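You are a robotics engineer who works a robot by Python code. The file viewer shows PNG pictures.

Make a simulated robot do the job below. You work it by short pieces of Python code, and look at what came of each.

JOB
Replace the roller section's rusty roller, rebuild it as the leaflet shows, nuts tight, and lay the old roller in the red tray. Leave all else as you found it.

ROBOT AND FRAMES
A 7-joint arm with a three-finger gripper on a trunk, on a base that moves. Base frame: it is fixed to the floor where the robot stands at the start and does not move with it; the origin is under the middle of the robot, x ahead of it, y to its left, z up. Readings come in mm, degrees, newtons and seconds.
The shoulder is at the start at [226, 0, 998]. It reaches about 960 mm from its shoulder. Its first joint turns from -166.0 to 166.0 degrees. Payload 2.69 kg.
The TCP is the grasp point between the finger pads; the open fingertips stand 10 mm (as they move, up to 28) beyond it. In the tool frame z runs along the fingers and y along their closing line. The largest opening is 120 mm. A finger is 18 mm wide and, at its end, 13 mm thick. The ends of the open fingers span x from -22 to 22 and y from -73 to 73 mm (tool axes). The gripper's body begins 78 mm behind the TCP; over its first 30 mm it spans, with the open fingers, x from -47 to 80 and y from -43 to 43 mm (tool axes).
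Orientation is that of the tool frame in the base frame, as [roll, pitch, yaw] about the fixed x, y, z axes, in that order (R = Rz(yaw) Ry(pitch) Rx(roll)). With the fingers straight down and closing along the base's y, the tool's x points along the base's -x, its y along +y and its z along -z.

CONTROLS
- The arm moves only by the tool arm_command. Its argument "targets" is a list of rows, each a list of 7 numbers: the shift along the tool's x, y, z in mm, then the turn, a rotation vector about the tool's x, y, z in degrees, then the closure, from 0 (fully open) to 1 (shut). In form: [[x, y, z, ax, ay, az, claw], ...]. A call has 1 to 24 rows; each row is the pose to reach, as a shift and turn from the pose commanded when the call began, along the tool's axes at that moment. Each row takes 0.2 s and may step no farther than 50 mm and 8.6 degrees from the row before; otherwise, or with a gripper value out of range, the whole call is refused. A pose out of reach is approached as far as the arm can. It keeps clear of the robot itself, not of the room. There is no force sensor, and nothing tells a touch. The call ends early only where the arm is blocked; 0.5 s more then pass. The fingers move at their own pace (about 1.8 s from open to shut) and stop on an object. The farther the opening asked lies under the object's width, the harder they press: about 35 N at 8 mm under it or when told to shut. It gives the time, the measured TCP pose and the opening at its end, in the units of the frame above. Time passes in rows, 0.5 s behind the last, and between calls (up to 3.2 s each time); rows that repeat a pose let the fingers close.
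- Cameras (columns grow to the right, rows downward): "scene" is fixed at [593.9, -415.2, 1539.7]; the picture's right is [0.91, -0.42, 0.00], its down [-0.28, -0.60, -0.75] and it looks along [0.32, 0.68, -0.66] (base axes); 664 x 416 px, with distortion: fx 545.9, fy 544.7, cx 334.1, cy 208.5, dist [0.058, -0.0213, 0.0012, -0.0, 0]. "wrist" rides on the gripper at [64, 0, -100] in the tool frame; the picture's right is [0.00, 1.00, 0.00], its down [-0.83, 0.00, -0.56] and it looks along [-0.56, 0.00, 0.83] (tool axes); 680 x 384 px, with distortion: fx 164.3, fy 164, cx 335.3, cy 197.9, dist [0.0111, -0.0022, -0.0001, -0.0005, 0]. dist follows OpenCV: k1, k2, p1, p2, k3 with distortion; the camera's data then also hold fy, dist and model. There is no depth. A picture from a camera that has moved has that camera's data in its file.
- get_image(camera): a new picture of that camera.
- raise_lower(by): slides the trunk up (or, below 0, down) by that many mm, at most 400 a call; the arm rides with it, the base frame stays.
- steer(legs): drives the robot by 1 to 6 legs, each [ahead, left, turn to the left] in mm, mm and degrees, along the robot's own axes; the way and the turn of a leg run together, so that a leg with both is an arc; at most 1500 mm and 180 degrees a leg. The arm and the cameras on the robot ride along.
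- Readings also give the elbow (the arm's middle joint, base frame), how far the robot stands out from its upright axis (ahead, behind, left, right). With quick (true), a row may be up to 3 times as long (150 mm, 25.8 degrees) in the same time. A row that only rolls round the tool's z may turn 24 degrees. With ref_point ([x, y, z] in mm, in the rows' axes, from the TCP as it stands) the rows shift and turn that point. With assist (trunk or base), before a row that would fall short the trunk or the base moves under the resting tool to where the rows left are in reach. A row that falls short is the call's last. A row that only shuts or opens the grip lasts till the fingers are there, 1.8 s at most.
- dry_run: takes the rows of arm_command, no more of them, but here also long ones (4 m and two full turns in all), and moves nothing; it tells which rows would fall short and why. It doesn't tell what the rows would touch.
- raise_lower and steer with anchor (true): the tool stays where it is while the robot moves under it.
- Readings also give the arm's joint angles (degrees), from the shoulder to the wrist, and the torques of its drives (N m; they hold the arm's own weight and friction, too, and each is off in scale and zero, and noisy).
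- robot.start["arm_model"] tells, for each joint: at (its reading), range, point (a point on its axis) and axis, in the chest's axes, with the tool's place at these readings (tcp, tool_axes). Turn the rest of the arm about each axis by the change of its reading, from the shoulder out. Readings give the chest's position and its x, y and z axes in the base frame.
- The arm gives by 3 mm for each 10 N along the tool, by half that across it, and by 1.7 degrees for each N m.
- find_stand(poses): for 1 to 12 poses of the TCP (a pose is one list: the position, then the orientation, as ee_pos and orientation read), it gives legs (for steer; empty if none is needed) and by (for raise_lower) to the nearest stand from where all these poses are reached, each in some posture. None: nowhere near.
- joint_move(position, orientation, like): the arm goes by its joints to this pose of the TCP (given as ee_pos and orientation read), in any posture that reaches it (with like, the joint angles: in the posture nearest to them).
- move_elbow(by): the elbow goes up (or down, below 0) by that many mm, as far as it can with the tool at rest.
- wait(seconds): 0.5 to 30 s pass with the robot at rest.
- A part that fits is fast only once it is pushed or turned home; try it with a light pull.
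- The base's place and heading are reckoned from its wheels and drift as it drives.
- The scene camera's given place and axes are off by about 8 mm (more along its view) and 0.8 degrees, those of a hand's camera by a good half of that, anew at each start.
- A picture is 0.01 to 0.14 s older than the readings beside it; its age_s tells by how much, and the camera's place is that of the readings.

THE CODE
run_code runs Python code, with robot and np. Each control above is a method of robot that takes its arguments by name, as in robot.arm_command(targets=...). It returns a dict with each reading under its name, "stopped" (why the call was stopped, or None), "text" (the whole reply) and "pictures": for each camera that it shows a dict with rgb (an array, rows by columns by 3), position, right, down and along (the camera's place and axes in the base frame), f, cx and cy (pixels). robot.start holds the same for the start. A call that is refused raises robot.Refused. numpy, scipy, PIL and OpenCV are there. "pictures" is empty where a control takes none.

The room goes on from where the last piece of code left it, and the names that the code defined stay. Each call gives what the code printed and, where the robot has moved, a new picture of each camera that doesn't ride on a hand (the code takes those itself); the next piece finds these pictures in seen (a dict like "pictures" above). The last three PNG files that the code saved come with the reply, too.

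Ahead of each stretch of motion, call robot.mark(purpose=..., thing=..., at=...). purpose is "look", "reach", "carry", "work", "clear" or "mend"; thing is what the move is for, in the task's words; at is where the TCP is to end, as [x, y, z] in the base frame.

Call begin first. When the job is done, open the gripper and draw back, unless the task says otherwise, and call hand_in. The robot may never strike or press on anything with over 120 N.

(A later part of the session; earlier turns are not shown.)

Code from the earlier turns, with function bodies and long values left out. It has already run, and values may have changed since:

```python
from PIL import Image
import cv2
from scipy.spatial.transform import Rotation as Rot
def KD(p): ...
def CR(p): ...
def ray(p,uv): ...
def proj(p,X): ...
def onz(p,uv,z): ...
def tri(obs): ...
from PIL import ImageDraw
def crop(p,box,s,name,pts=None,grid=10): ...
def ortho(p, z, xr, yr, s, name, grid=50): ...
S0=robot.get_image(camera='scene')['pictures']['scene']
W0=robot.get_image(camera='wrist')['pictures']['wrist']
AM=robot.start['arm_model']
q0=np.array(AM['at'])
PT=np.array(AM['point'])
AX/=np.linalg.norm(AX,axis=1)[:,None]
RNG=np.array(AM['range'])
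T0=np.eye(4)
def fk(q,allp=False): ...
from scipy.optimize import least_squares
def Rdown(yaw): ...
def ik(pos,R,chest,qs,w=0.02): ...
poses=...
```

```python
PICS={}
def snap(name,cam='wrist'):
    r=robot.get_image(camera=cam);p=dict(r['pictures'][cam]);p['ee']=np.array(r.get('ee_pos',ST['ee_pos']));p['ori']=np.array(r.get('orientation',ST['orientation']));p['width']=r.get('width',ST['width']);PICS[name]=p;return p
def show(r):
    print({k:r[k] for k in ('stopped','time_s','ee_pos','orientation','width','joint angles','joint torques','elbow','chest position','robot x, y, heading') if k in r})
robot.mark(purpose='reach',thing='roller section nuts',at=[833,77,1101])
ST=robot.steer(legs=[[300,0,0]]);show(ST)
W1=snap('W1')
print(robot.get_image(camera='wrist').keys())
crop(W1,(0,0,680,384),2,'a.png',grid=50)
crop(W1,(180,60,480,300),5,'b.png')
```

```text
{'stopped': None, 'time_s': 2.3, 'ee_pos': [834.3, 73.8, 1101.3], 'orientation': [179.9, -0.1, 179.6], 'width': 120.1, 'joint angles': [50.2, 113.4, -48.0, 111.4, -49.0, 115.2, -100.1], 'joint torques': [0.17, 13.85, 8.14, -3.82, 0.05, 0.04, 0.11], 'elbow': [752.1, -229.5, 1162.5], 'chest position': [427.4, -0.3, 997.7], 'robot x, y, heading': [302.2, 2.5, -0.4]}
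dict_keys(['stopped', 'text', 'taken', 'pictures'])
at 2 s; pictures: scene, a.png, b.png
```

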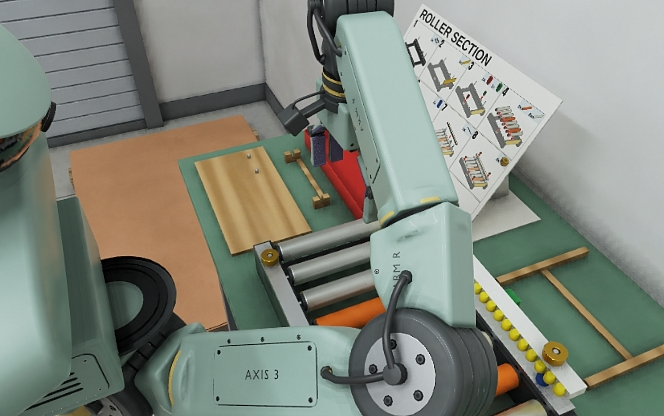

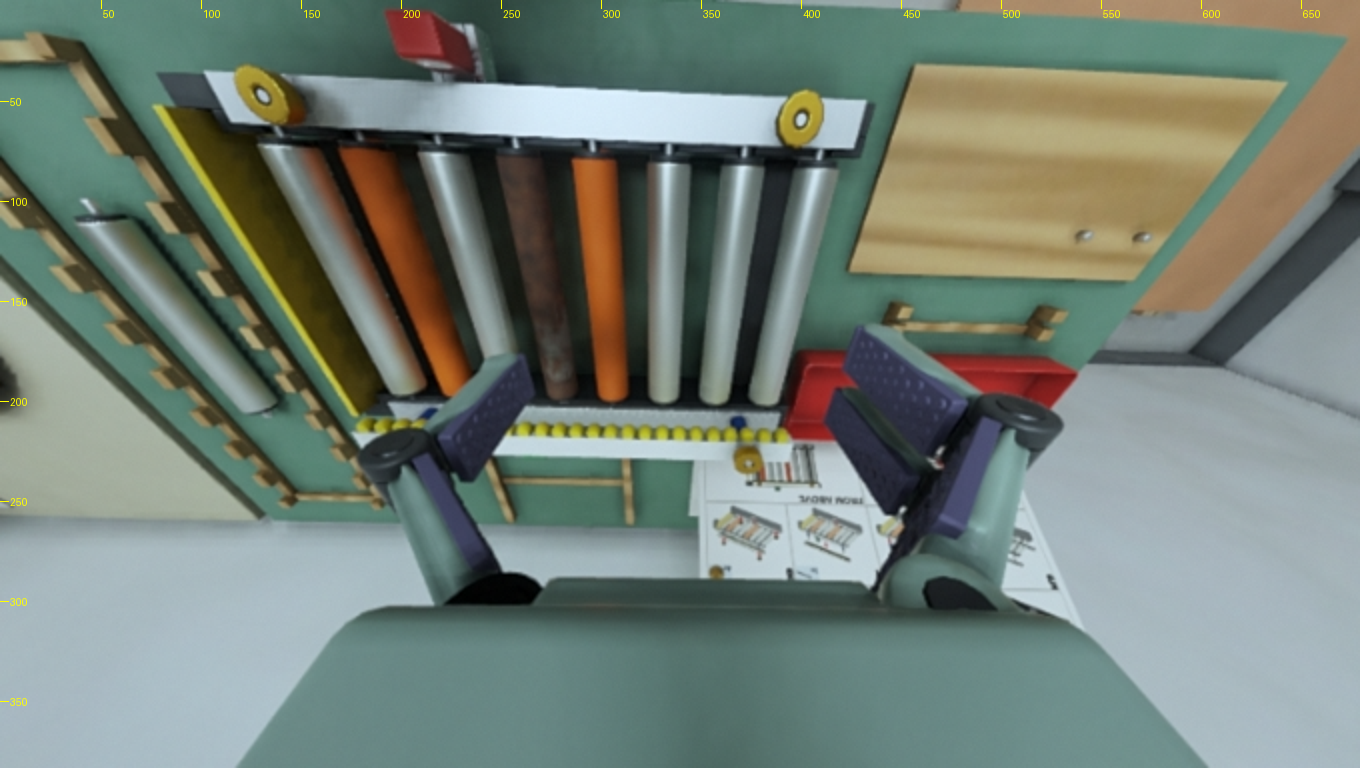

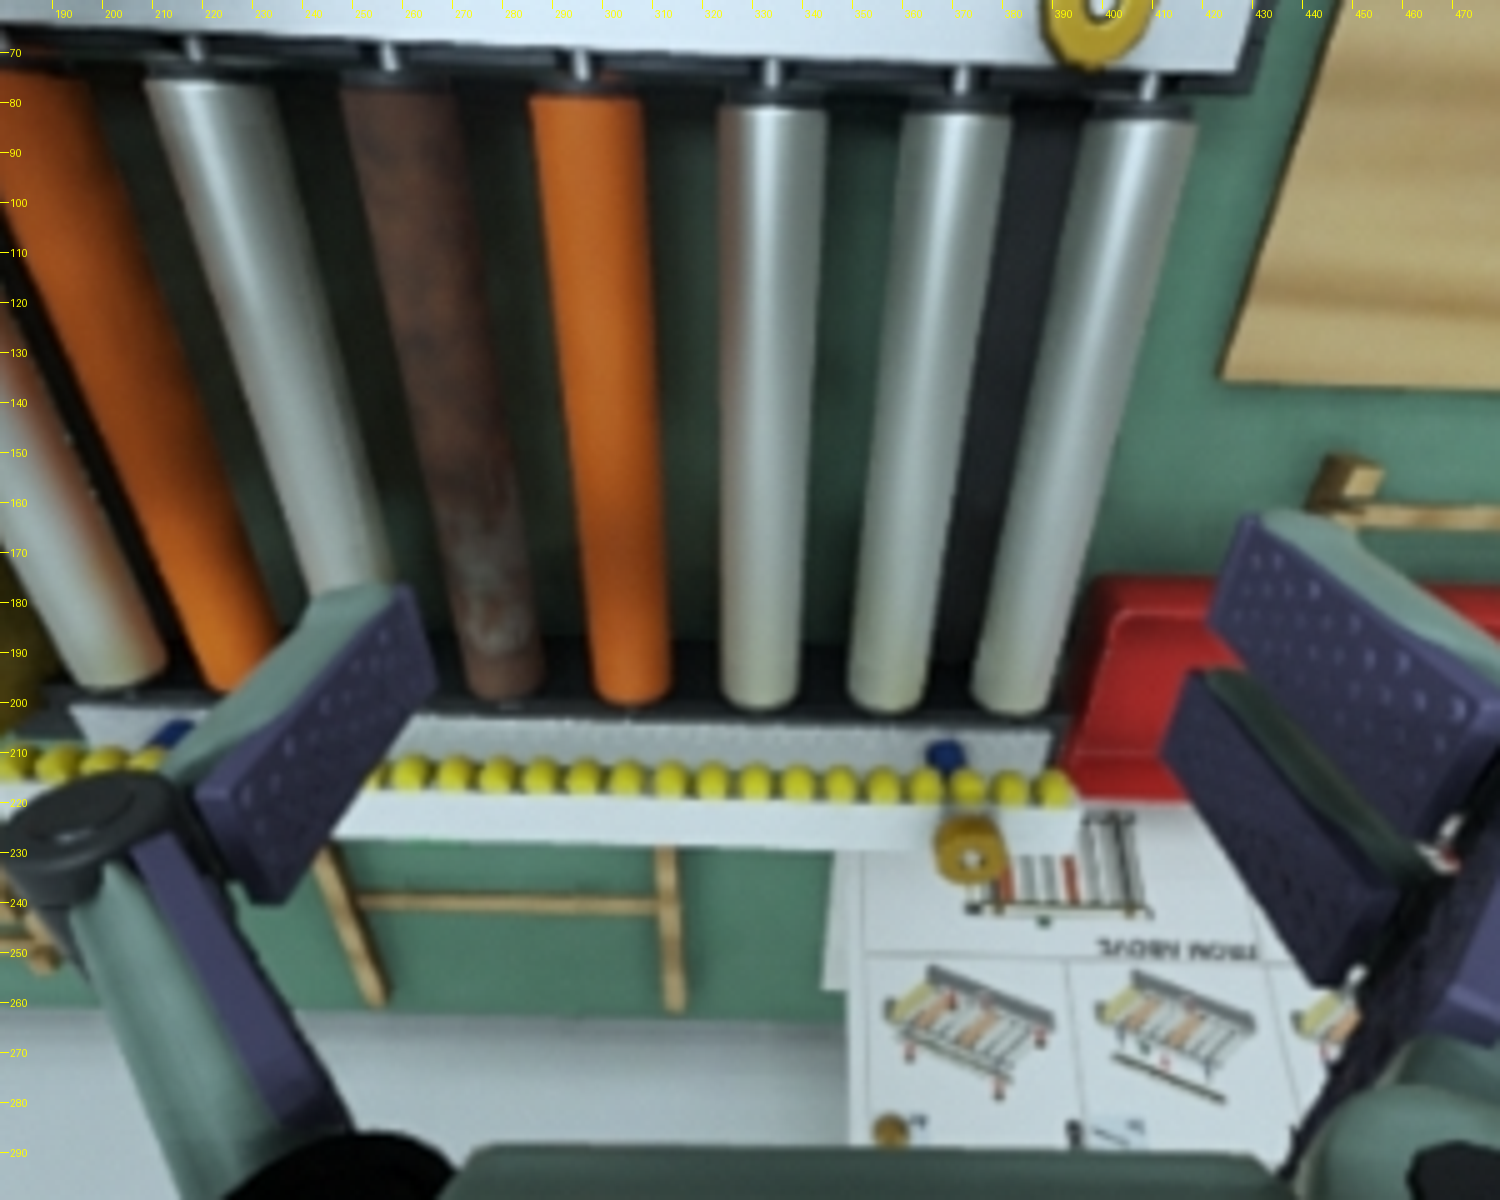

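```python
def montage(items,name,s=8,cols=3):
    ims=[crop(p,(c[0]-h,c[1]-h,c[0]+h,c[1]+h),s_,None,pts=pts,grid=10) for p,c,h,s_,pts in items]
    w=max(i.size[0] for i in ims);hh=max(i.size[1] for i in ims)
    M=Image.new('RGB',(w*cols,hh*((len(ims)+cols-1)//cols)))
    for k,i in enumerate(ims): M.paste(i,((k%cols)*w,(k//cols)*hh))
    M.save(name)
montage([(W1,(405,60),30,8,None),(W1,(130,50),30,8,None),(W1,(372,222),30,8,None),(S0,(270,258),30,8,None),(S0,(412,198),30,8,None),(S0,(555,368),30,8,None)],'a.png')
montage([(W1,(555,120),30,8,None),(S0,(250,165),30,8,None),(W1,(225,30),30,8,None),(W1,(50,115),30,8,None),(W1,(125,195),30,8,None),(S0,(305,388),30,8,None)],'b.png')
```

```text
at 2 s; pictures: a.png, b.png
```

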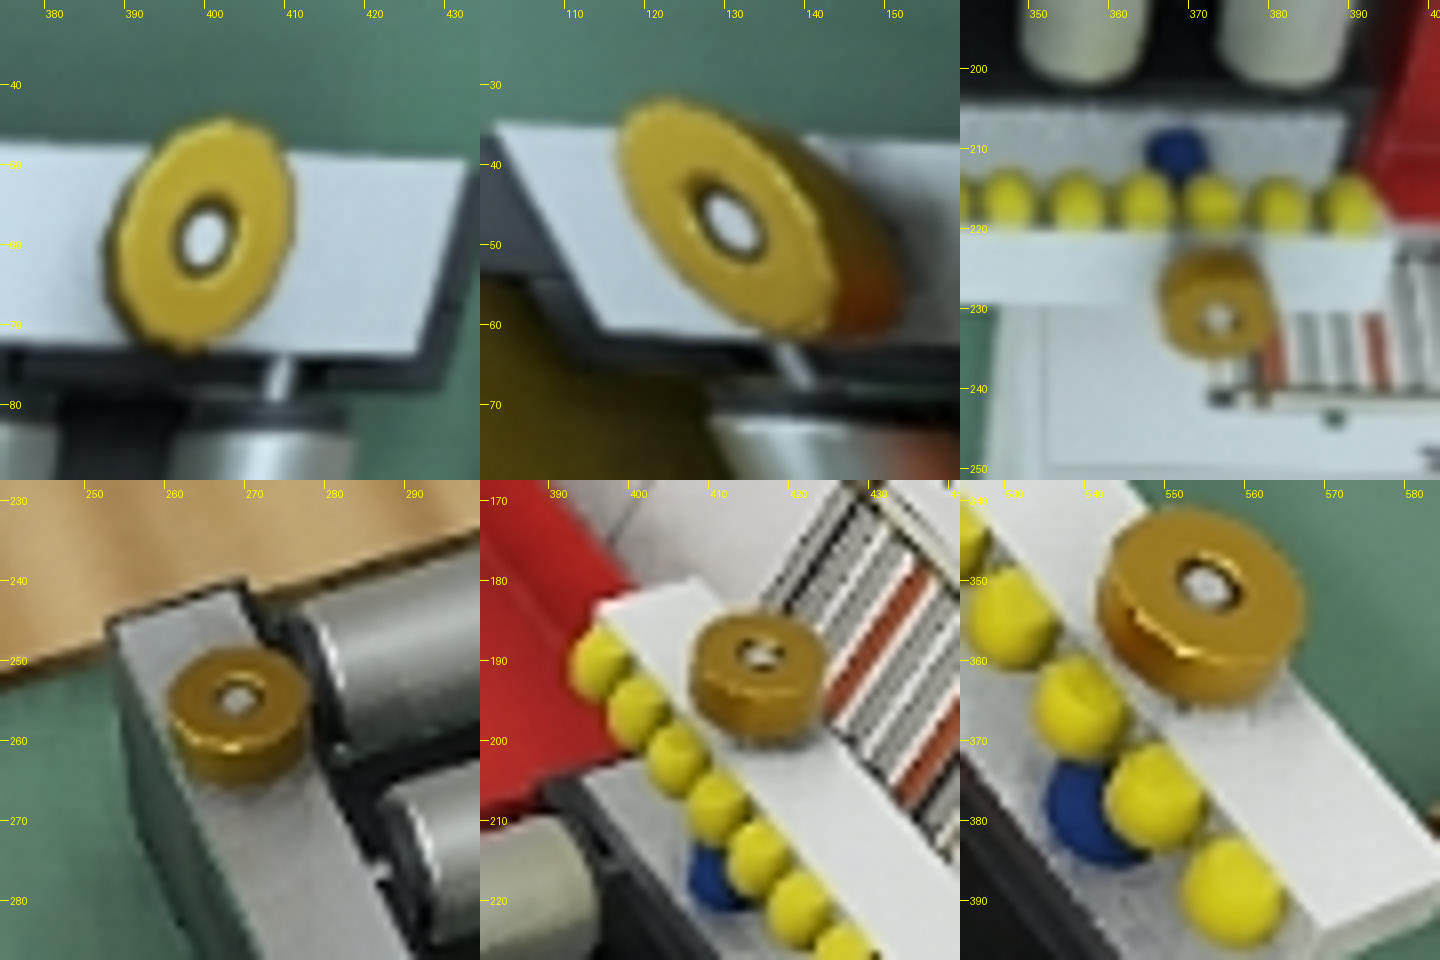

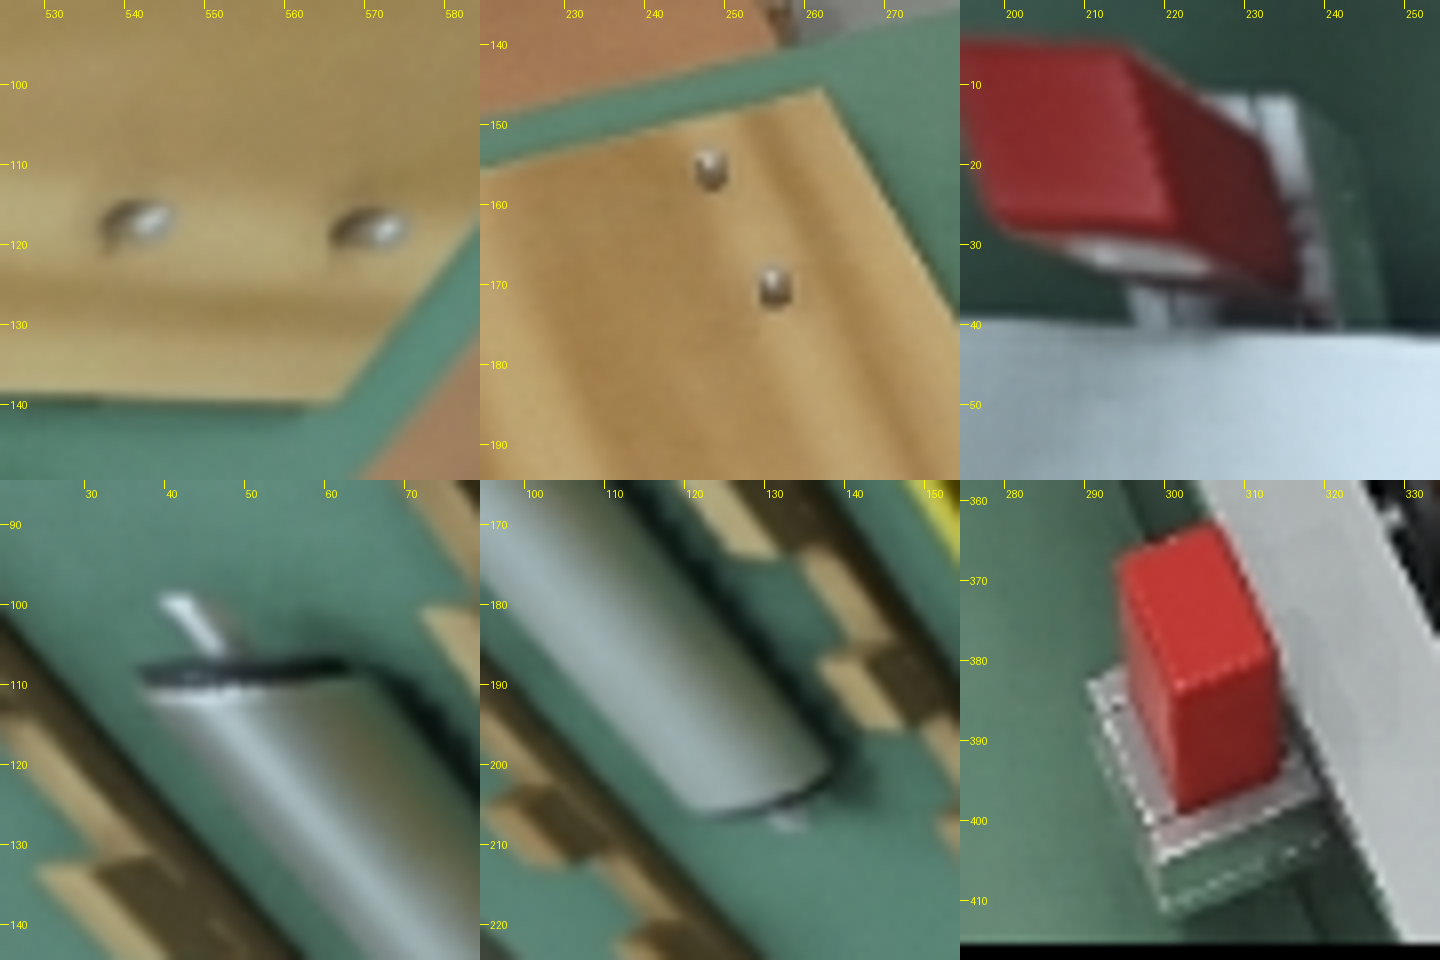

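```python
W0['ee']=np.array(robot.start['ee_pos']);W0['ori']=np.array(robot.start['orientation']);PICS['W0']=W0;PICS['S0']=S0
OBS={
'NL':{'S0':(269.2,254.6),'W0':(368.6,229.3),'W1':(400,58.8)},
'FL':{'S0':(416.5,189.2),'W1':(373.8,231.2)},
'FR':{'S0':(555.6,350.8)},
'NR':{'W1':(130.9,47.4)},
'pinA':{'S0':(256.0,169.0),'W1':(543.3,117)},
'pinB':{'S0':(248.1,154.5),'W1':(572.8,118.2)},
'bdFL':{'S0':(262.2,145.6),'W1':(567,139.6)},
'bdFR':{'S0':(311.2,230.3),'W1':(424,135.6),'W0':(392.2,237.5)},
'bdNR':{'S0':(231.5,254),'W1':(456.8,31.8),'W0':(405.3,196)},
'bdNL':{'S0':(194,162.3),'W1':(642.8,40.8)},
'tbNL':{'S0':(178.3,160.2),'W1':(673,18.5),'W0':(536,188)},
'nbarLo':{'S0':(254.3,245.6),'W1':(432.7,49.5),'W0':(387.5,220.6)},
'nbarLi':{'S0':(268.8,241.4),'W1':(426.6,73.6),'W0':(385.7,228.6)},
'fbarLi':{'S0':(393.6,204.6),'W1':(389.6,205.7)},
'railLi':{'S0':(395.4,183.2),'W1':(396,221.2)},
'HfarL':{'S0':(585.5,247.3),'W1':(314.7,261.3)},
'redtop':{'S0':(313.7,378),'W1':(199,27)},
}
for k,o in OBS.items():
    if len(o)>1: print(k,*tri([(PICS[n],uv) for n,uv in o.items()]))
```

```text
NL [743.9 156.6 925.3] [array([-4. ,  2.3]), array([0.5, 1.6]), array([-1.6,  4.4])]
FL [1004.5  149.6  972.4] [array([-0.7,  1.3]), array([0.4, 1.2])]
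pinA [814.  420.9 893.1] [array([-1.1, -1.2]), array([-3. ,  0.8])]
pinB [814.4 465.1 898.6] [array([-0.6, -1.1]), array([-2.5,  0.1])]
bdFL [845.8 466.7 910.1] [array([-0.5, -1.1]), array([-2.3, -0.1])]
bdFR [857.2 258.  843.8] [array([-2.4,  1.7]), array([-1.1,  2. ]), array([0.6, 0.7])]
bdNR [704.  260.7 845.7] [array([-4.4,  2.1]), array([-2.3,  4.3]), array([0.5, 1.8])]
bdNL [714.8 515.6 876.9] [array([-0.4, -1.3]), array([-3.3,  0.4])]
tbNL [685.1 592.7 836.4] [array([-4.3,  0.1]), array([-7.5,  4.3]), array([0.1, 1.9])]
nbarLo [733.1 203.3 907.3] [array([-4.3,  2. ]), array([-2.3,  4.8]), array([0.4, 1.6])]
nbarLi [758.5 203.3 906.8] [array([-3.8,  1.6]), array([-2. ,  4.1]), array([0.4, 1.2])]
fbarLi [993.  196.5 905.7] [array([-1.2,  1.4]), array([0.2, 1.4])]
railLi [993.  195.6 955.8] [array([-0.6,  1. ]), array([0.3, 1. ])]
HfarL [1264.5    4.3  858.2] [array([-1.1,  2.3]), array([0.3, 1.3])]
redtop [719.8 -76.1 946.6] [array([-4. ,  0.3]), array([0.3, 5.8])]
at 2 s; pictures: none, as the robot has not moved
```

```python
CMD={'p':np.array(ST['ee_pos'],float),'R':Rot.from_euler('xyz',ST['orientation'],degrees=True).as_matrix(),'yaw':179.6,'c':0.0}
LOG=[]
def claw(w): return float(np.clip(1-w/120.,0,1))
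def rows_from(poses):
    out=[]
    for p,R,c in poses:
        out.append([*(CMD['R'].T@(np.array(p)-CMD['p'])),*np.degrees(Rot.from_matrix(CMD['R'].T@R).as_rotvec()),float(c)])
    return [[round(float(v),3) for v in r] for r in out]
def send(poses,yaw,verbose=True):
    global ST
    for i in range(0,len(poses),24):
        ch=poses[i:i+24]
        ST=robot.arm_command(targets=rows_from(ch))
        CMD['p']=np.array(ch[-1][0],float);CMD['R']=ch[-1][1];CMD['c']=ch[-1][2]
        LOG.append((CMD['p'].copy(),CMD['R'].copy(),{k:v for k,v in ST.items() if k!='pictures'}))
        if ST['stopped']: print('STOPPED',ST['text']);CMD['yaw']=yaw;return False
    CMD['yaw']=yaw
    if verbose: rep()
    return True
def rep():
    Rm=Rot.from_euler('xyz',ST['orientation'],degrees=True).as_matrix()
    print('t',ST['time_s'],'ee',ST['ee_pos'],ST['orientation'],'w',ST['width'],'| err',np.array(ST['ee_pos'])-CMD['p'],np.round(np.degrees(Rot.from_matrix(Rm@CMD['R'].T).as_rotvec()),2).tolist(),'\n   q',ST['joint angles'],'tq',ST['joint torques'],'elb',ST['elbow'],'ch',ST['chest position'][2])
def plan(wps,step=45,rstep=20):
    # wps: (pos,yaw,claw[,step]); None keeps the value
    p=CMD['p'].copy();y=CMD['yaw'];c=CMD['c'];out=[]
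    for w in wps:
        p2=p if w[0] is None else np.array(w[0],float);y2=y if w[1] is None else w[1];c2=c if w[2] is None else w[2]
        st=w[3] if len(w)>3 else step
        n=max(1,int(np.ceil(max(np.linalg.norm(p2-p)/st,abs(y2-y)/rstep)-1e-6)))
        for k in range(1,n+1):
            t=k/n;out.append((p+(p2-p)*t,Rdown(y+(y2-y)*t),c+(c2-c)*t))
        p,y,c=p2,y2,c2
    return out,y
def go(wps,step=45,rstep=20,verbose=True):
    ps,y=plan(wps,step,rstep);return send(ps,y,verbose)
def dry(wps,step=150,rstep=45):
    ps,y=plan(wps,step,rstep);print(len(ps),robot.dry_run(targets=rows_from(ps))['text'])
dry([((790,118,1045),60,claw(80)),((750,160,990),-60,claw(50)),((750,160,935),-60,None),(None,260,None)])
robot.mark(purpose='reach',thing='near left nut',at=[750,160,935])
try:
    go([((790,118,1045),60,claw(80))])
    W2=snap('W2');crop(W2,(0,0,680,384),2,'a.png',grid=50)
except robot.Refused as e: print(e)
```

```text
15 would fall short: row 5, 6, 7, 8, 9 (row 5: joint 6, 7 at its end (1 is at the shoulder); short by 4.0 mm and 59.0 degrees; another posture of the arm reaches the last pose; with assist the robot looks for a place from which the rows are in reach)
row 1 steps farther than a row can; nothing moved
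at 2 s; pictures: scene
```

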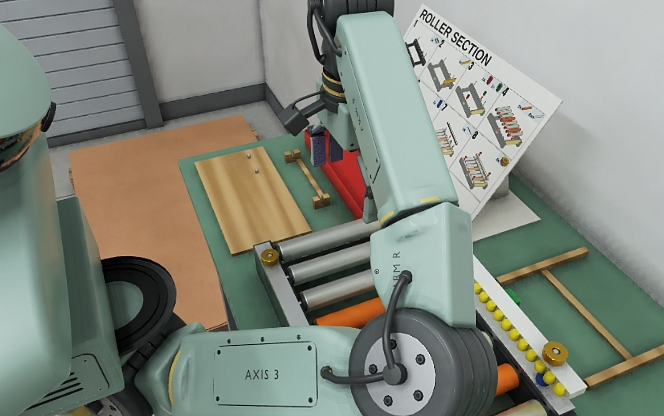

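```python
def rows_from(poses):
    out=[];prev=np.zeros(3)
    for p,R,c in poses:
        rv=np.degrees(Rot.from_matrix(CMD['R'].T@R).as_rotvec());a=np.linalg.norm(rv)
        u=rv/a if a>1e-6 else (prev/np.linalg.norm(prev) if np.linalg.norm(prev)>1e-6 else np.array([0,0,1.]))
        rv=min([u*(a+360*k) for k in (-2,-1,0,1,2)],key=lambda v:np.linalg.norm(v-prev));prev=rv
        out.append([*(CMD['R'].T@(np.array(p)-CMD['p'])),*rv,float(c)])
    return [[round(float(v),3) for v in r] for r in out]
def go(wps,step=45,rstep=8.4,verbose=True):
    ps,y=plan(wps,step,rstep);return send(ps,y,verbose)
dry([((790,118,1045),60,claw(80)),((750,160,990),-60,claw(50)),((750,160,935),-60,None),(None,260,None)])
```

```text
15 every row is in reach
at 2 s; pictures: scene
```

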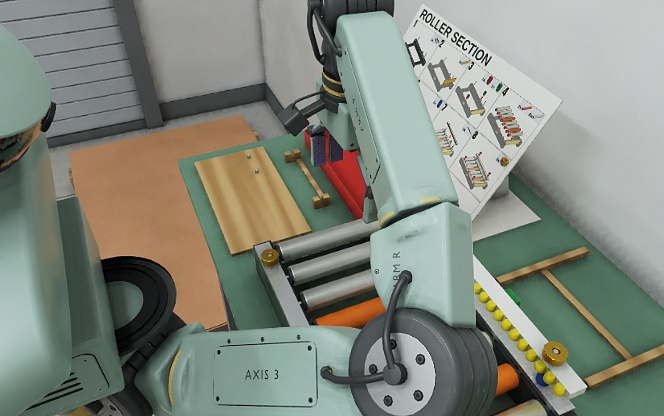

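```python
robot.mark(purpose='reach',thing='near left nut',at=[750,160,935])
go([((790,118,1045),75,claw(80))])
W2=snap('W2');crop(W2,(0,0,680,384),2,'a.png',grid=50)
```

```text
t 5.3 ee [791.8, 116.8, 1045.9] [179.9, 0.1, 74.8] w 79.5 | err [ 1.8 -1.2  0.9] [-0.12, -0.07, -0.2] 
   q [51.1, 117.3, -51.8, 123.0, -45.6, 102.2, 11.3] tq [0.43, 11.48, 7.58, -5.05, 0.04, 0.17, 0.08] elb [743.4, -225.5, 1179.5] ch 997.2
at 5 s; pictures: scene, a.png
```

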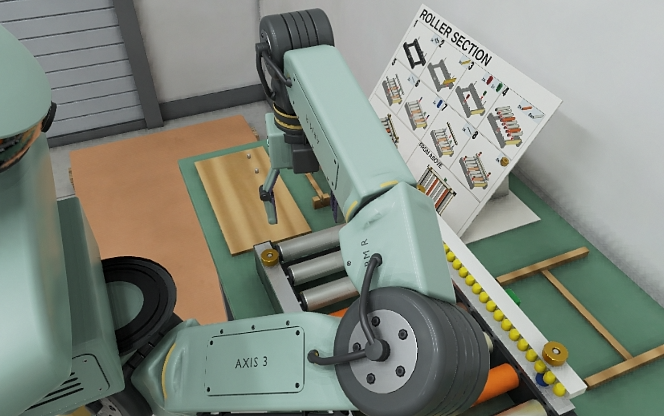

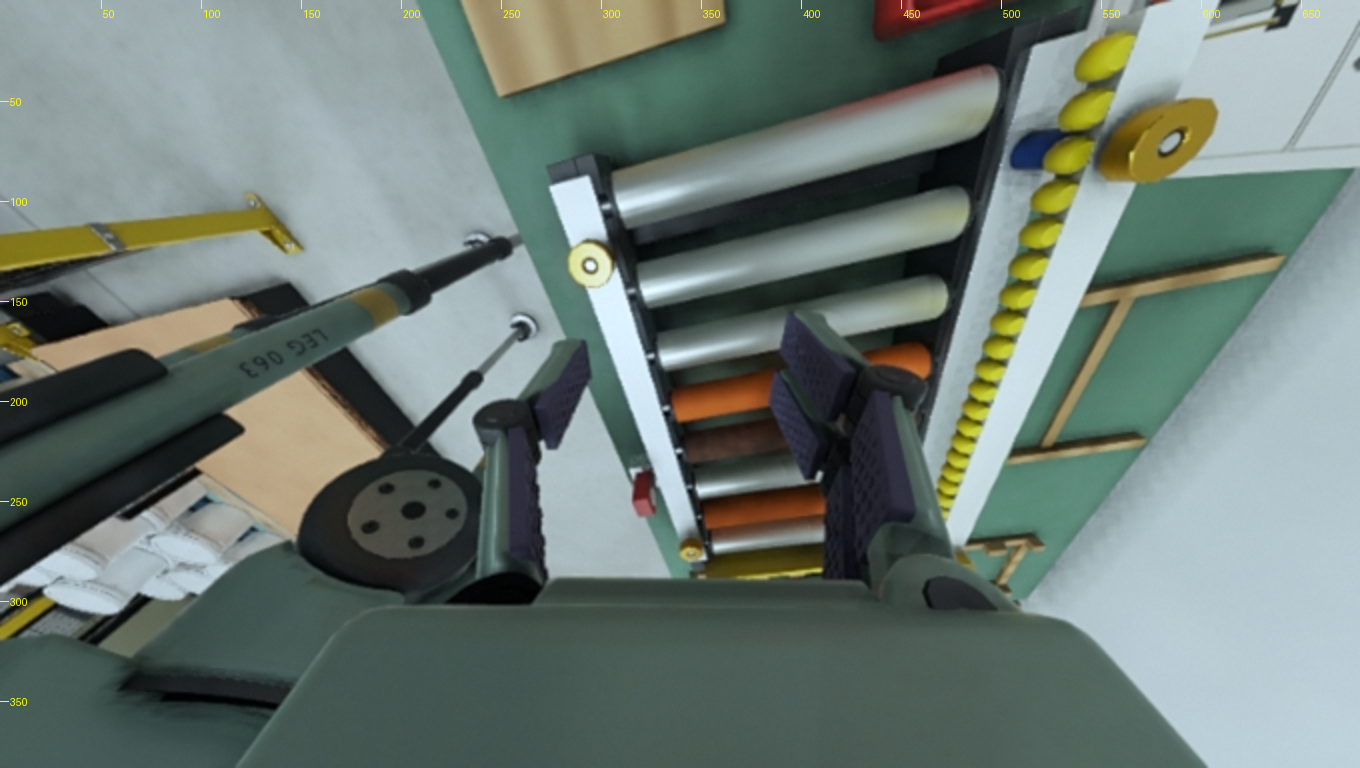

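```python
print(tri([(W1,(400,58.8)),(W2,(295.3,132.6))]))
go([((750,160,990),-60,claw(52))])
W3=snap('W3');crop(W3,(0,0,680,384),2,'a.png',grid=50)
```

```text
(array([745.1, 150.9, 942.4]), [array([-2. ,  4.1]), array([-3.5, -0.2])])
t 9.2 ee [752.0, 158.7, 991.3] [180.0, -0.1, -60.1] w 51.4 | err [ 2.  -1.3  1.3] [-0.09, -0.05, -0.1] 
   q [44.9, 118.5, -56.4, 131.7, -47.2, 92.8, 156.3] tq [0.23, 10.56, 8.07, -5.16, 0.06, 0.13, 0.08] elb [766.3, -200.2, 1184.8] ch 997.1
at 9 s; pictures: scene, a.png
```

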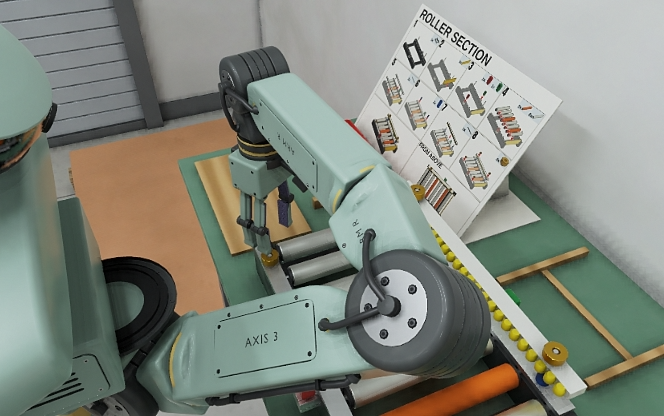

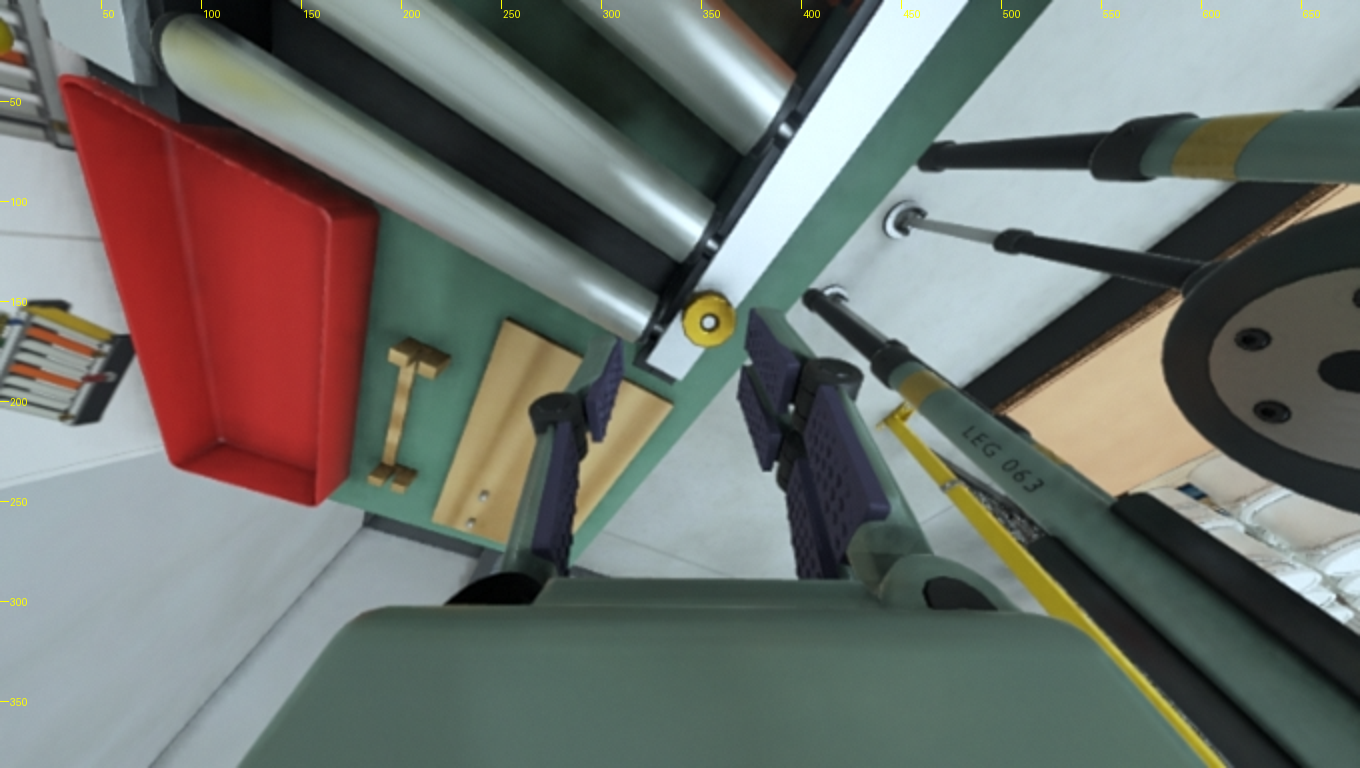

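```python
def mont(items,name,h=16,s=10,cols=5):
    ims=[]
    for it in items:
        n,c=it[0],it[1]
        im=crop(PICS[n],(int(c[0])-h,int(c[1])-h,int(c[0])+h,int(c[1])+h),s,None,pts=(it[2] if len(it)>2 else None),grid=5)
        ImageDraw.Draw(im).text((im.size[0]-90,im.size[1]-14),n+' '+(it[3] if len(it)>3 else ''),fill=(255,0,0));ims.append(im)
    w=2*h*s;M=Image.new('RGB',(w*cols,w*((len(ims)+cols-1)//cols)))
    for k,i in enumerate(ims): M.paste(i,((k%cols)*w,(k//cols)*w))
    M.save(name)
mont([('W2',(295,132)),('W2',(585,71)),('W2',(280,90)),('W2',(250,47)),('W2',(362,12)),('W2',(345,275)),('W2',(516,24)),('W2',(640,130)),('W2',(570,220)),('W2',(321,248)),
('W3',(354,160)),('W3',(330,184)),('W3',(253,160)),('W3',(335,202)),('W3',(217,260)),('W3',(238,254)),('W3',(165,106)),('W3',(32,40)),('W3',(158,250)),('W3',(88,230))],'a.png')
crop(W3,(270,140,420,260),10,'b.png')
```

```text
at 9 s; pictures: a.png, b.png
```

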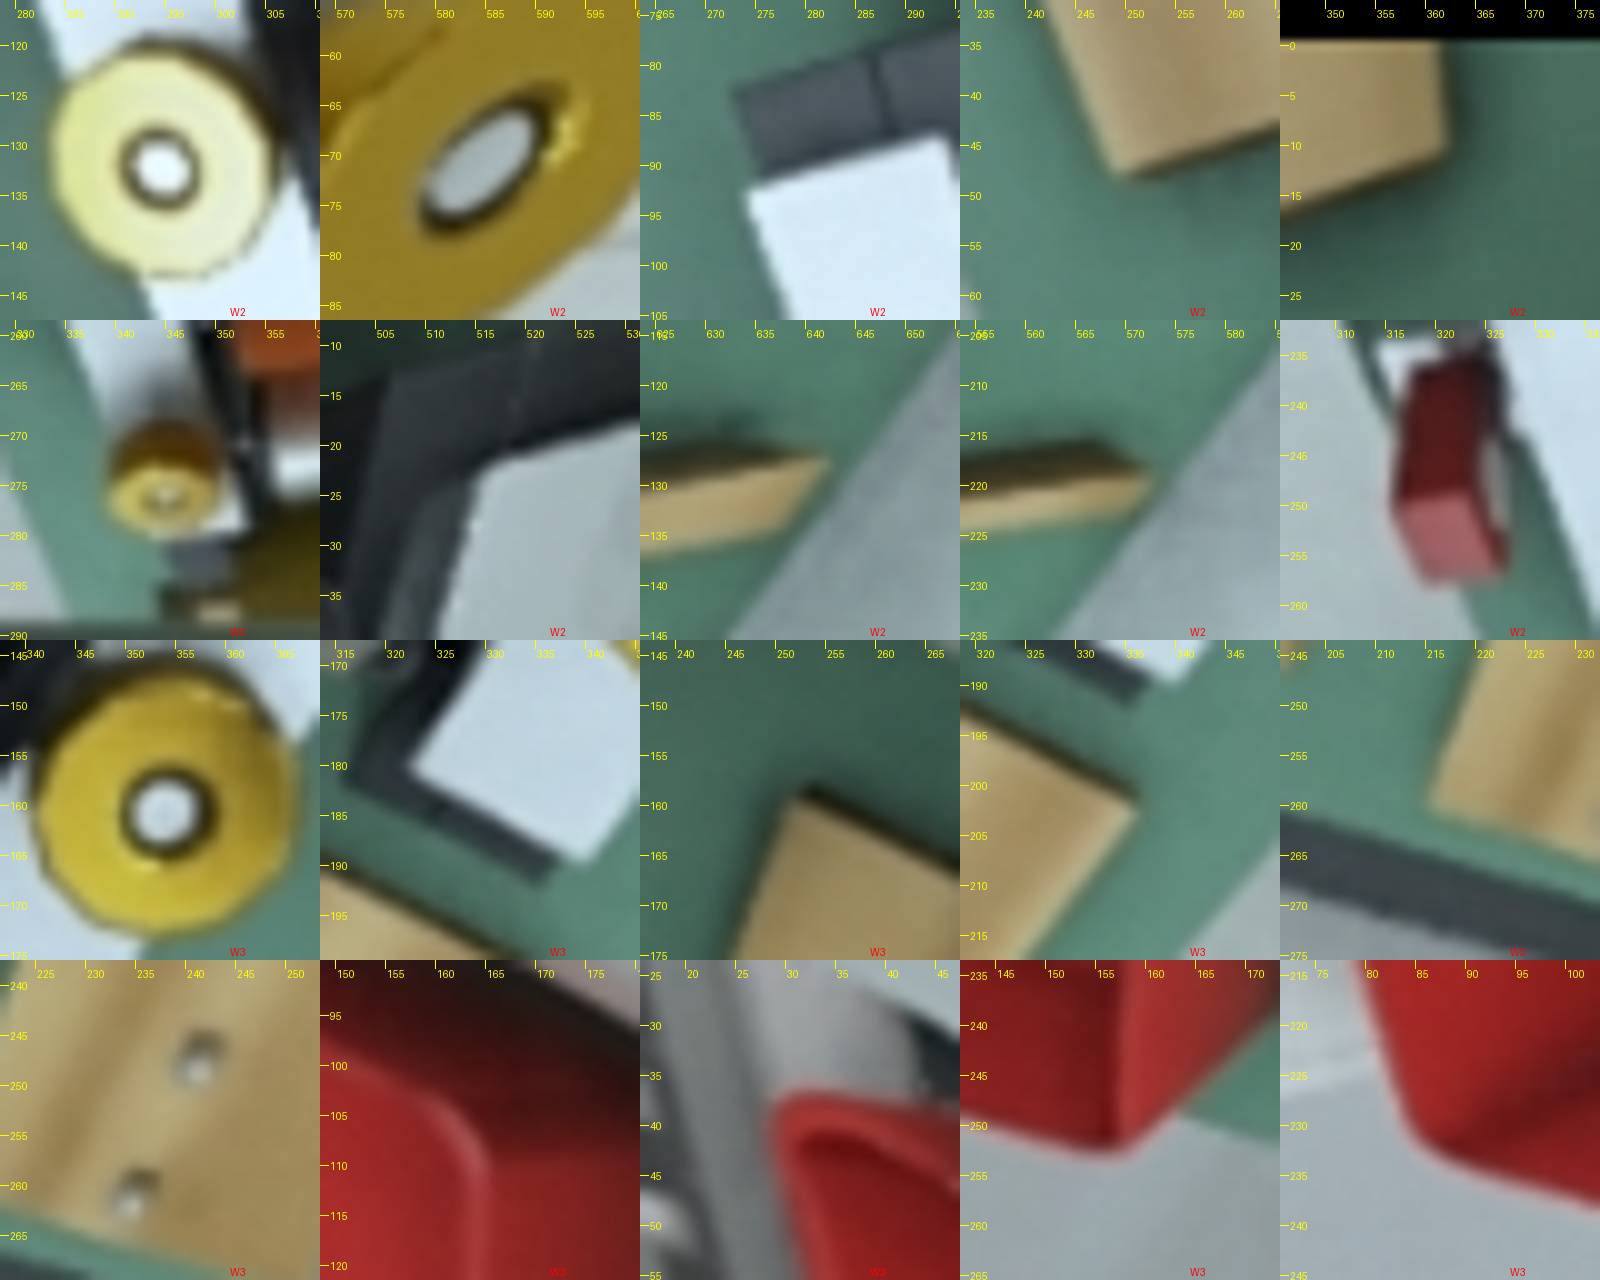

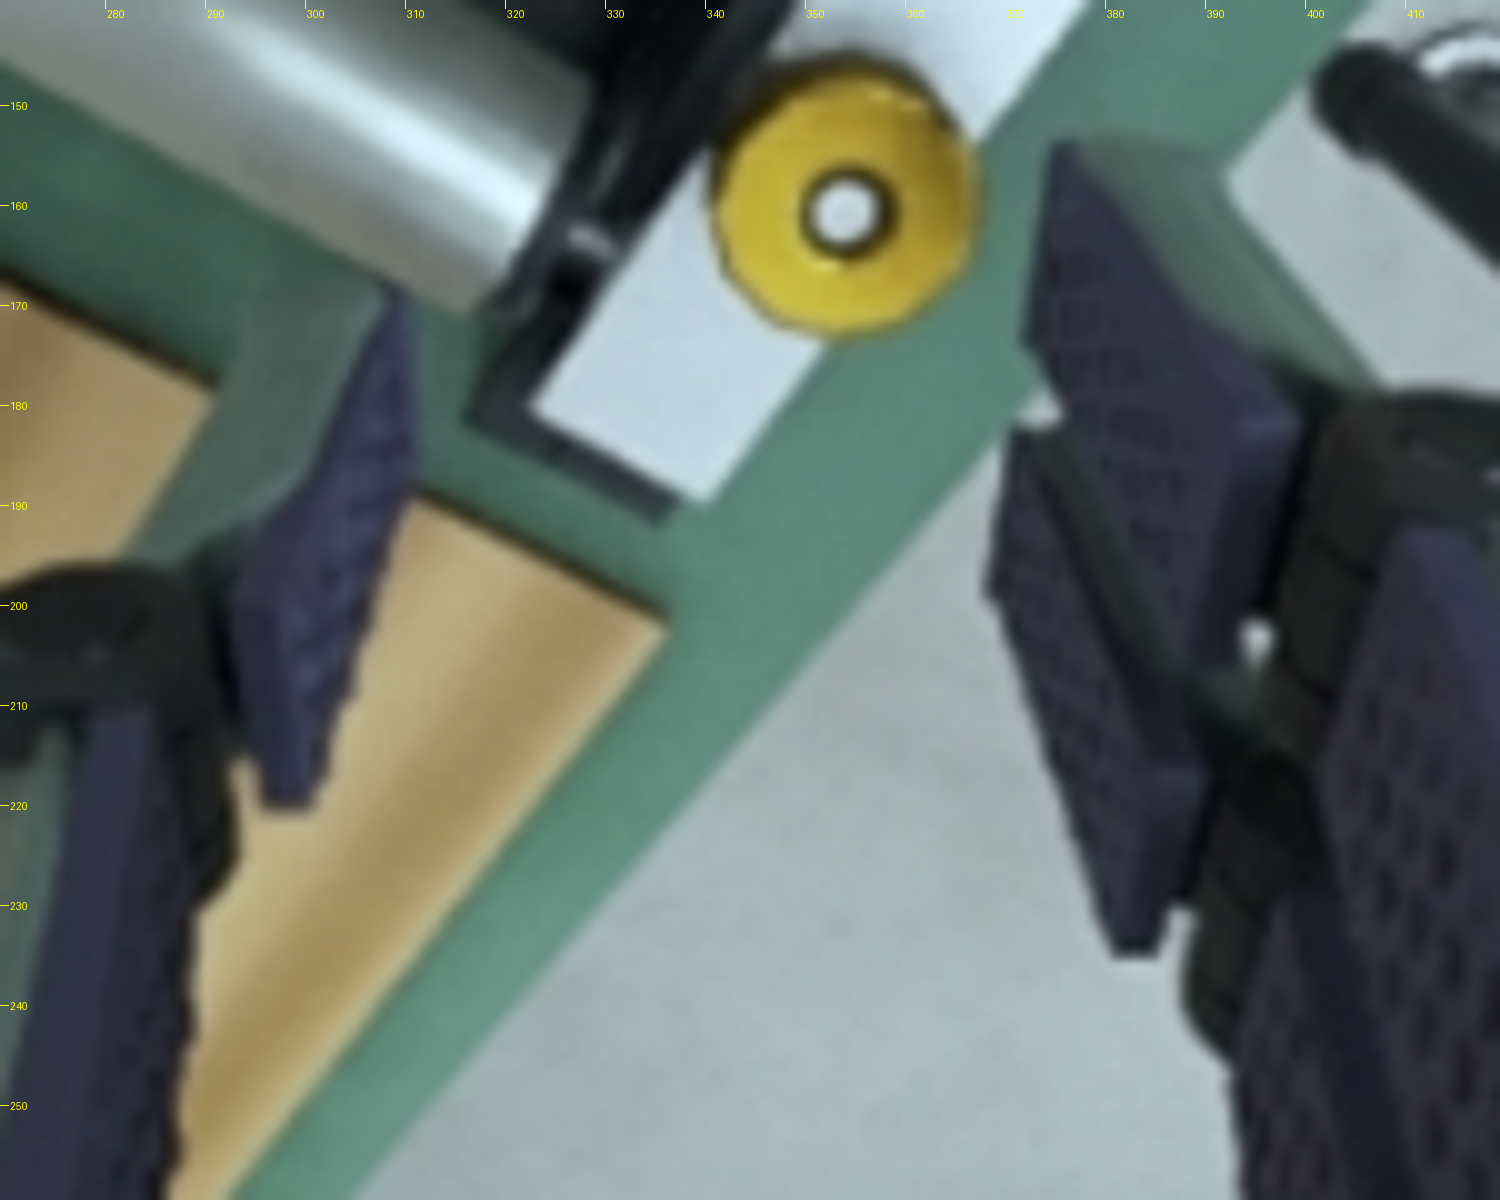

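```python
def add(n,d):
    for k,v in d.items(): OBS.setdefault(k,{})[n]=v
add('W2',{'NL':(294.6,132.2),'FL':(584.6,70.6),'nbarLo':(274.2,92.6),'nbarLi':(293.7,87.0),'bdNR':(249,48.2),'bdFR':(362.3,10.7),'NR':(345.1,276.3),'fbarLi':(515.5,22.5),'HfarL':(639.7,130.8),'HfarR':(571.5,220.5)})
add('W3',{'NL':(354.1,160.7),'nbarLi':(322.3,180.2),'nbarLo':(340,190),'bdFR':(251.5,158.6),'bdNR':(336.3,202.3),'bdFL':(215.2,260.2),'pinA':(241.2,248.3),'pinB':(234.4,261.8)})
OBS['HfarR']['W1']=(255.5,260.5)
TIPS={'W3':[((9,-1),(309.7,168.5)),((-9,-1),(311.6,186.7)),((22,1),(374.8,153.7)),((4,1),(372,174)),((-4,1),(370.3,182.5)),((-22,1),(367.8,198.8))]}
def Ree(p): return Rot.from_euler('xyz',p['ori'],degrees=True).as_matrix()
def corr(n,cal,dp=None):
    p=dict(PICS[n]);R=CR(p);o=np.array(p['position'],float)
    c=cal['s'] if n[0]=='S' else cal['w']
    o=o+R@c[:3];R=R@Rot.from_rotvec(np.radians(c[3:6])).as_matrix()
    if n[0]!='S': p['f']=p['f']*(1+c[6]/100);p['fy']=p['fy']*(1+c[6]/100)
    if dp is not None:
        Q=Rot.from_rotvec(np.radians(dp[3:])).as_matrix();e=p['ee'];o=e+Q@(o-e)+dp[:3];R=Q@R
    p['position']=o;p['right'],p['down'],p['along']=R.T;return p
SAMEZ=[['bdFL','bdFR','bdNR','bdNL'],['nbarLo','nbarLi','fbarLi'],['NL','NR'],['FL','FR'],['pinA','pinB'],['HfarL','HfarR']]
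CAL={'w':np.zeros(7),'s':np.zeros(6)};P3={};DP={}
def BA(verbose=True):
    global CAL,P3,DP,ZT
    names=[k for k,o in OBS.items() if len(o)>1 or any(k in g for g in SAMEZ)]
    wp=sorted({n for k in names for n in OBS[k] if n[0]!='S'});tp=list(TIPS)
    X0=[]
    for k in names:
        o=OBS[k]
        if k in P3: X0.append(P3[k])
        elif len(o)>1: X0.append(tri([(corr(n,CAL),uv) for n,uv in o.items()])[0])
        else: n,uv=list(o.items())[0];X0.append(onz(corr(n,CAL),uv,900))
    x0=np.r_[CAL['w'],CAL['s'],np.concatenate([DP.get(n,np.zeros(6)) for n in wp]),np.full(len(tp),25.),np.ravel(X0)]
    def un(x):
        i=13;dp={n:x[i+6*j:i+6*j+6] for j,n in enumerate(wp)};i+=6*len(wp);zt=dict(zip(tp,x[i:i+len(tp)]));i+=len(tp)
        return {'w':x[:7],'s':x[7:13]},dp,zt,dict(zip(names,x[i:].reshape(-1,3)))
    byp={}
    for k in names:
        for n,uv in OBS[k].items(): byp.setdefault(n,[]).append((k,uv))
    def f(x,det=False):
        cal,dp,zt,P=un(x);r=[];D={}
        for n,l in byp.items():
            c=corr(n,cal,dp.get(n));e=proj(c,np.array([P[k] for k,_ in l]))-np.array([uv for _,uv in l]);r.append(e.ravel()/.5)
            if det: D[n]={k:np.round(v,1).tolist() for (k,_),v in zip(l,e) if np.abs(v).max()>.7}
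        for n in tp:
            p=PICS[n];c=corr(n,cal);X=np.array([[a,s*p['width']/2,zt[n]] for (a,s),_ in TIPS[n]])@Ree(p).T+p['ee']
            e=proj(c,X)-np.array([uv for _,uv in TIPS[n]]);r.append(e.ravel()/1.0)
            if det: D['tip'+n]=np.round(e,1).tolist()
        r.append(cal['w']/[4,4,4,.5,.5,.5,.3]);r.append(cal['s']/[10,10,12,.9,.9,.9])
        for n in wp: r.append(dp[n]/([8,8,1,.1,.1,.6] if n=='W0' else [.4,.4,.4,.08,.08,.08]))
        for g in SAMEZ:
            z=np.array([P[k][2] for k in g if k in P]);r.append((z-z.mean())/.3)
        return D if det else np.concatenate(r)
    s=least_squares(f,x0,loss='soft_l1',f_scale=2,x_scale='jac',max_nfev=40)
    CAL,DP,ZT,P3=un(s.x)
    if verbose:
        cov=np.linalg.inv(s.jac.T@s.jac);sd=np.sqrt(np.diag(cov))
        print('cost',round(s.cost,1),'w',np.round(CAL['w'],2).tolist(),'+-',np.round(sd[:7],2).tolist(),'s',np.round(CAL['s'],2).tolist());print('zt',ZT,'W0',DP.get('W0'))
        sp=sd[-3*len(names):].reshape(-1,3)
        for k,e in zip(names,sp): print(k,P3[k],e)
        print(f(s.x,True))
def C(n): return corr(n,CAL,DP.get(n))
BA()
```

```text
cost 12.1 w [-5.17, -2.77, -1.0, -0.54, -0.09, -0.19, 0.03] +- [0.47, 2.25, 3.28, 0.12, 0.18, 0.24, 0.25] s [-7.82, 2.88, -15.39, -0.15, 0.12, 0.12]
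zt {'W3': np.float64(26.609929973398614)} W0 [ 2.7  2.7  0.4  0.1  0.  -0.5]
NL [739.7 150.1 929.1] [0.6 0.6 4.3]
FL [996.4 141.9 976.9] [1.7 1.1 4.3]
FR [ 985.8 -190.7  976.9] [2.4 2.6 4.3]
NR [ 729.4 -181.9  929.1] [1.7 2.1 4.4]
pinA [816.9 455.3 859.1] [1.9 5.1 5.7]
pinB [819.  511.3 859. ] [2.2 5.8 5.7]
bdFL [859.9 540.5 851.9] [2.3 3.4 4.6]
bdFR [851.1 247.  851.9] [1.  1.1 4.6]
bdNR [700.8 251.6 851.8] [1.  1.2 4.6]
bdNL [709.9 543.1 851.8] [2.2 3.4 4.6]
tbNL [682.2 574.  845.5] [2.4 5.  5.3]
nbarLo [728.8 195.5 912.4] [0.7 0.8 4.4]
nbarLi [753.8 194.9 912.4] [0.6 0.8 4.4]
fbarLi [984.7 187.3 912.3] [1.5 1.2 4.4]
railLi [983.2 185.4 962.9] [2.6 2.2 5. ]
HfarL [1262.6   -1.9  859.7] [3.8 2.6 4.8]
redtop [714.3 -82.3 942.8] [1.3 1.4 4.4]
HfarR [1256.4 -201.9  859.7] [4.3 3.7 4.8]
{'S0': {}, 'W0': {}, 'W1': {}, 'W2': {}, 'W3': {}, 'tipW3': [[-0.6, -0.5], [-0.8, 0.3], [-0.4, -0.8], [-0.6, 0.1], [-0.2, -0.0], [-0.1, 0.8]]}
at 9 s; pictures: none, as the robot has not moved
```

```python
mont([('W1',(262,187)),('W1',(428,174)),('W1',(418,200)),('W2',(290,180)),('W2',(396,166)),('W2',(390,195))],'a.png',h=20,s=12,cols=3)
```

```text
at 9 s; pictures: a.png
```

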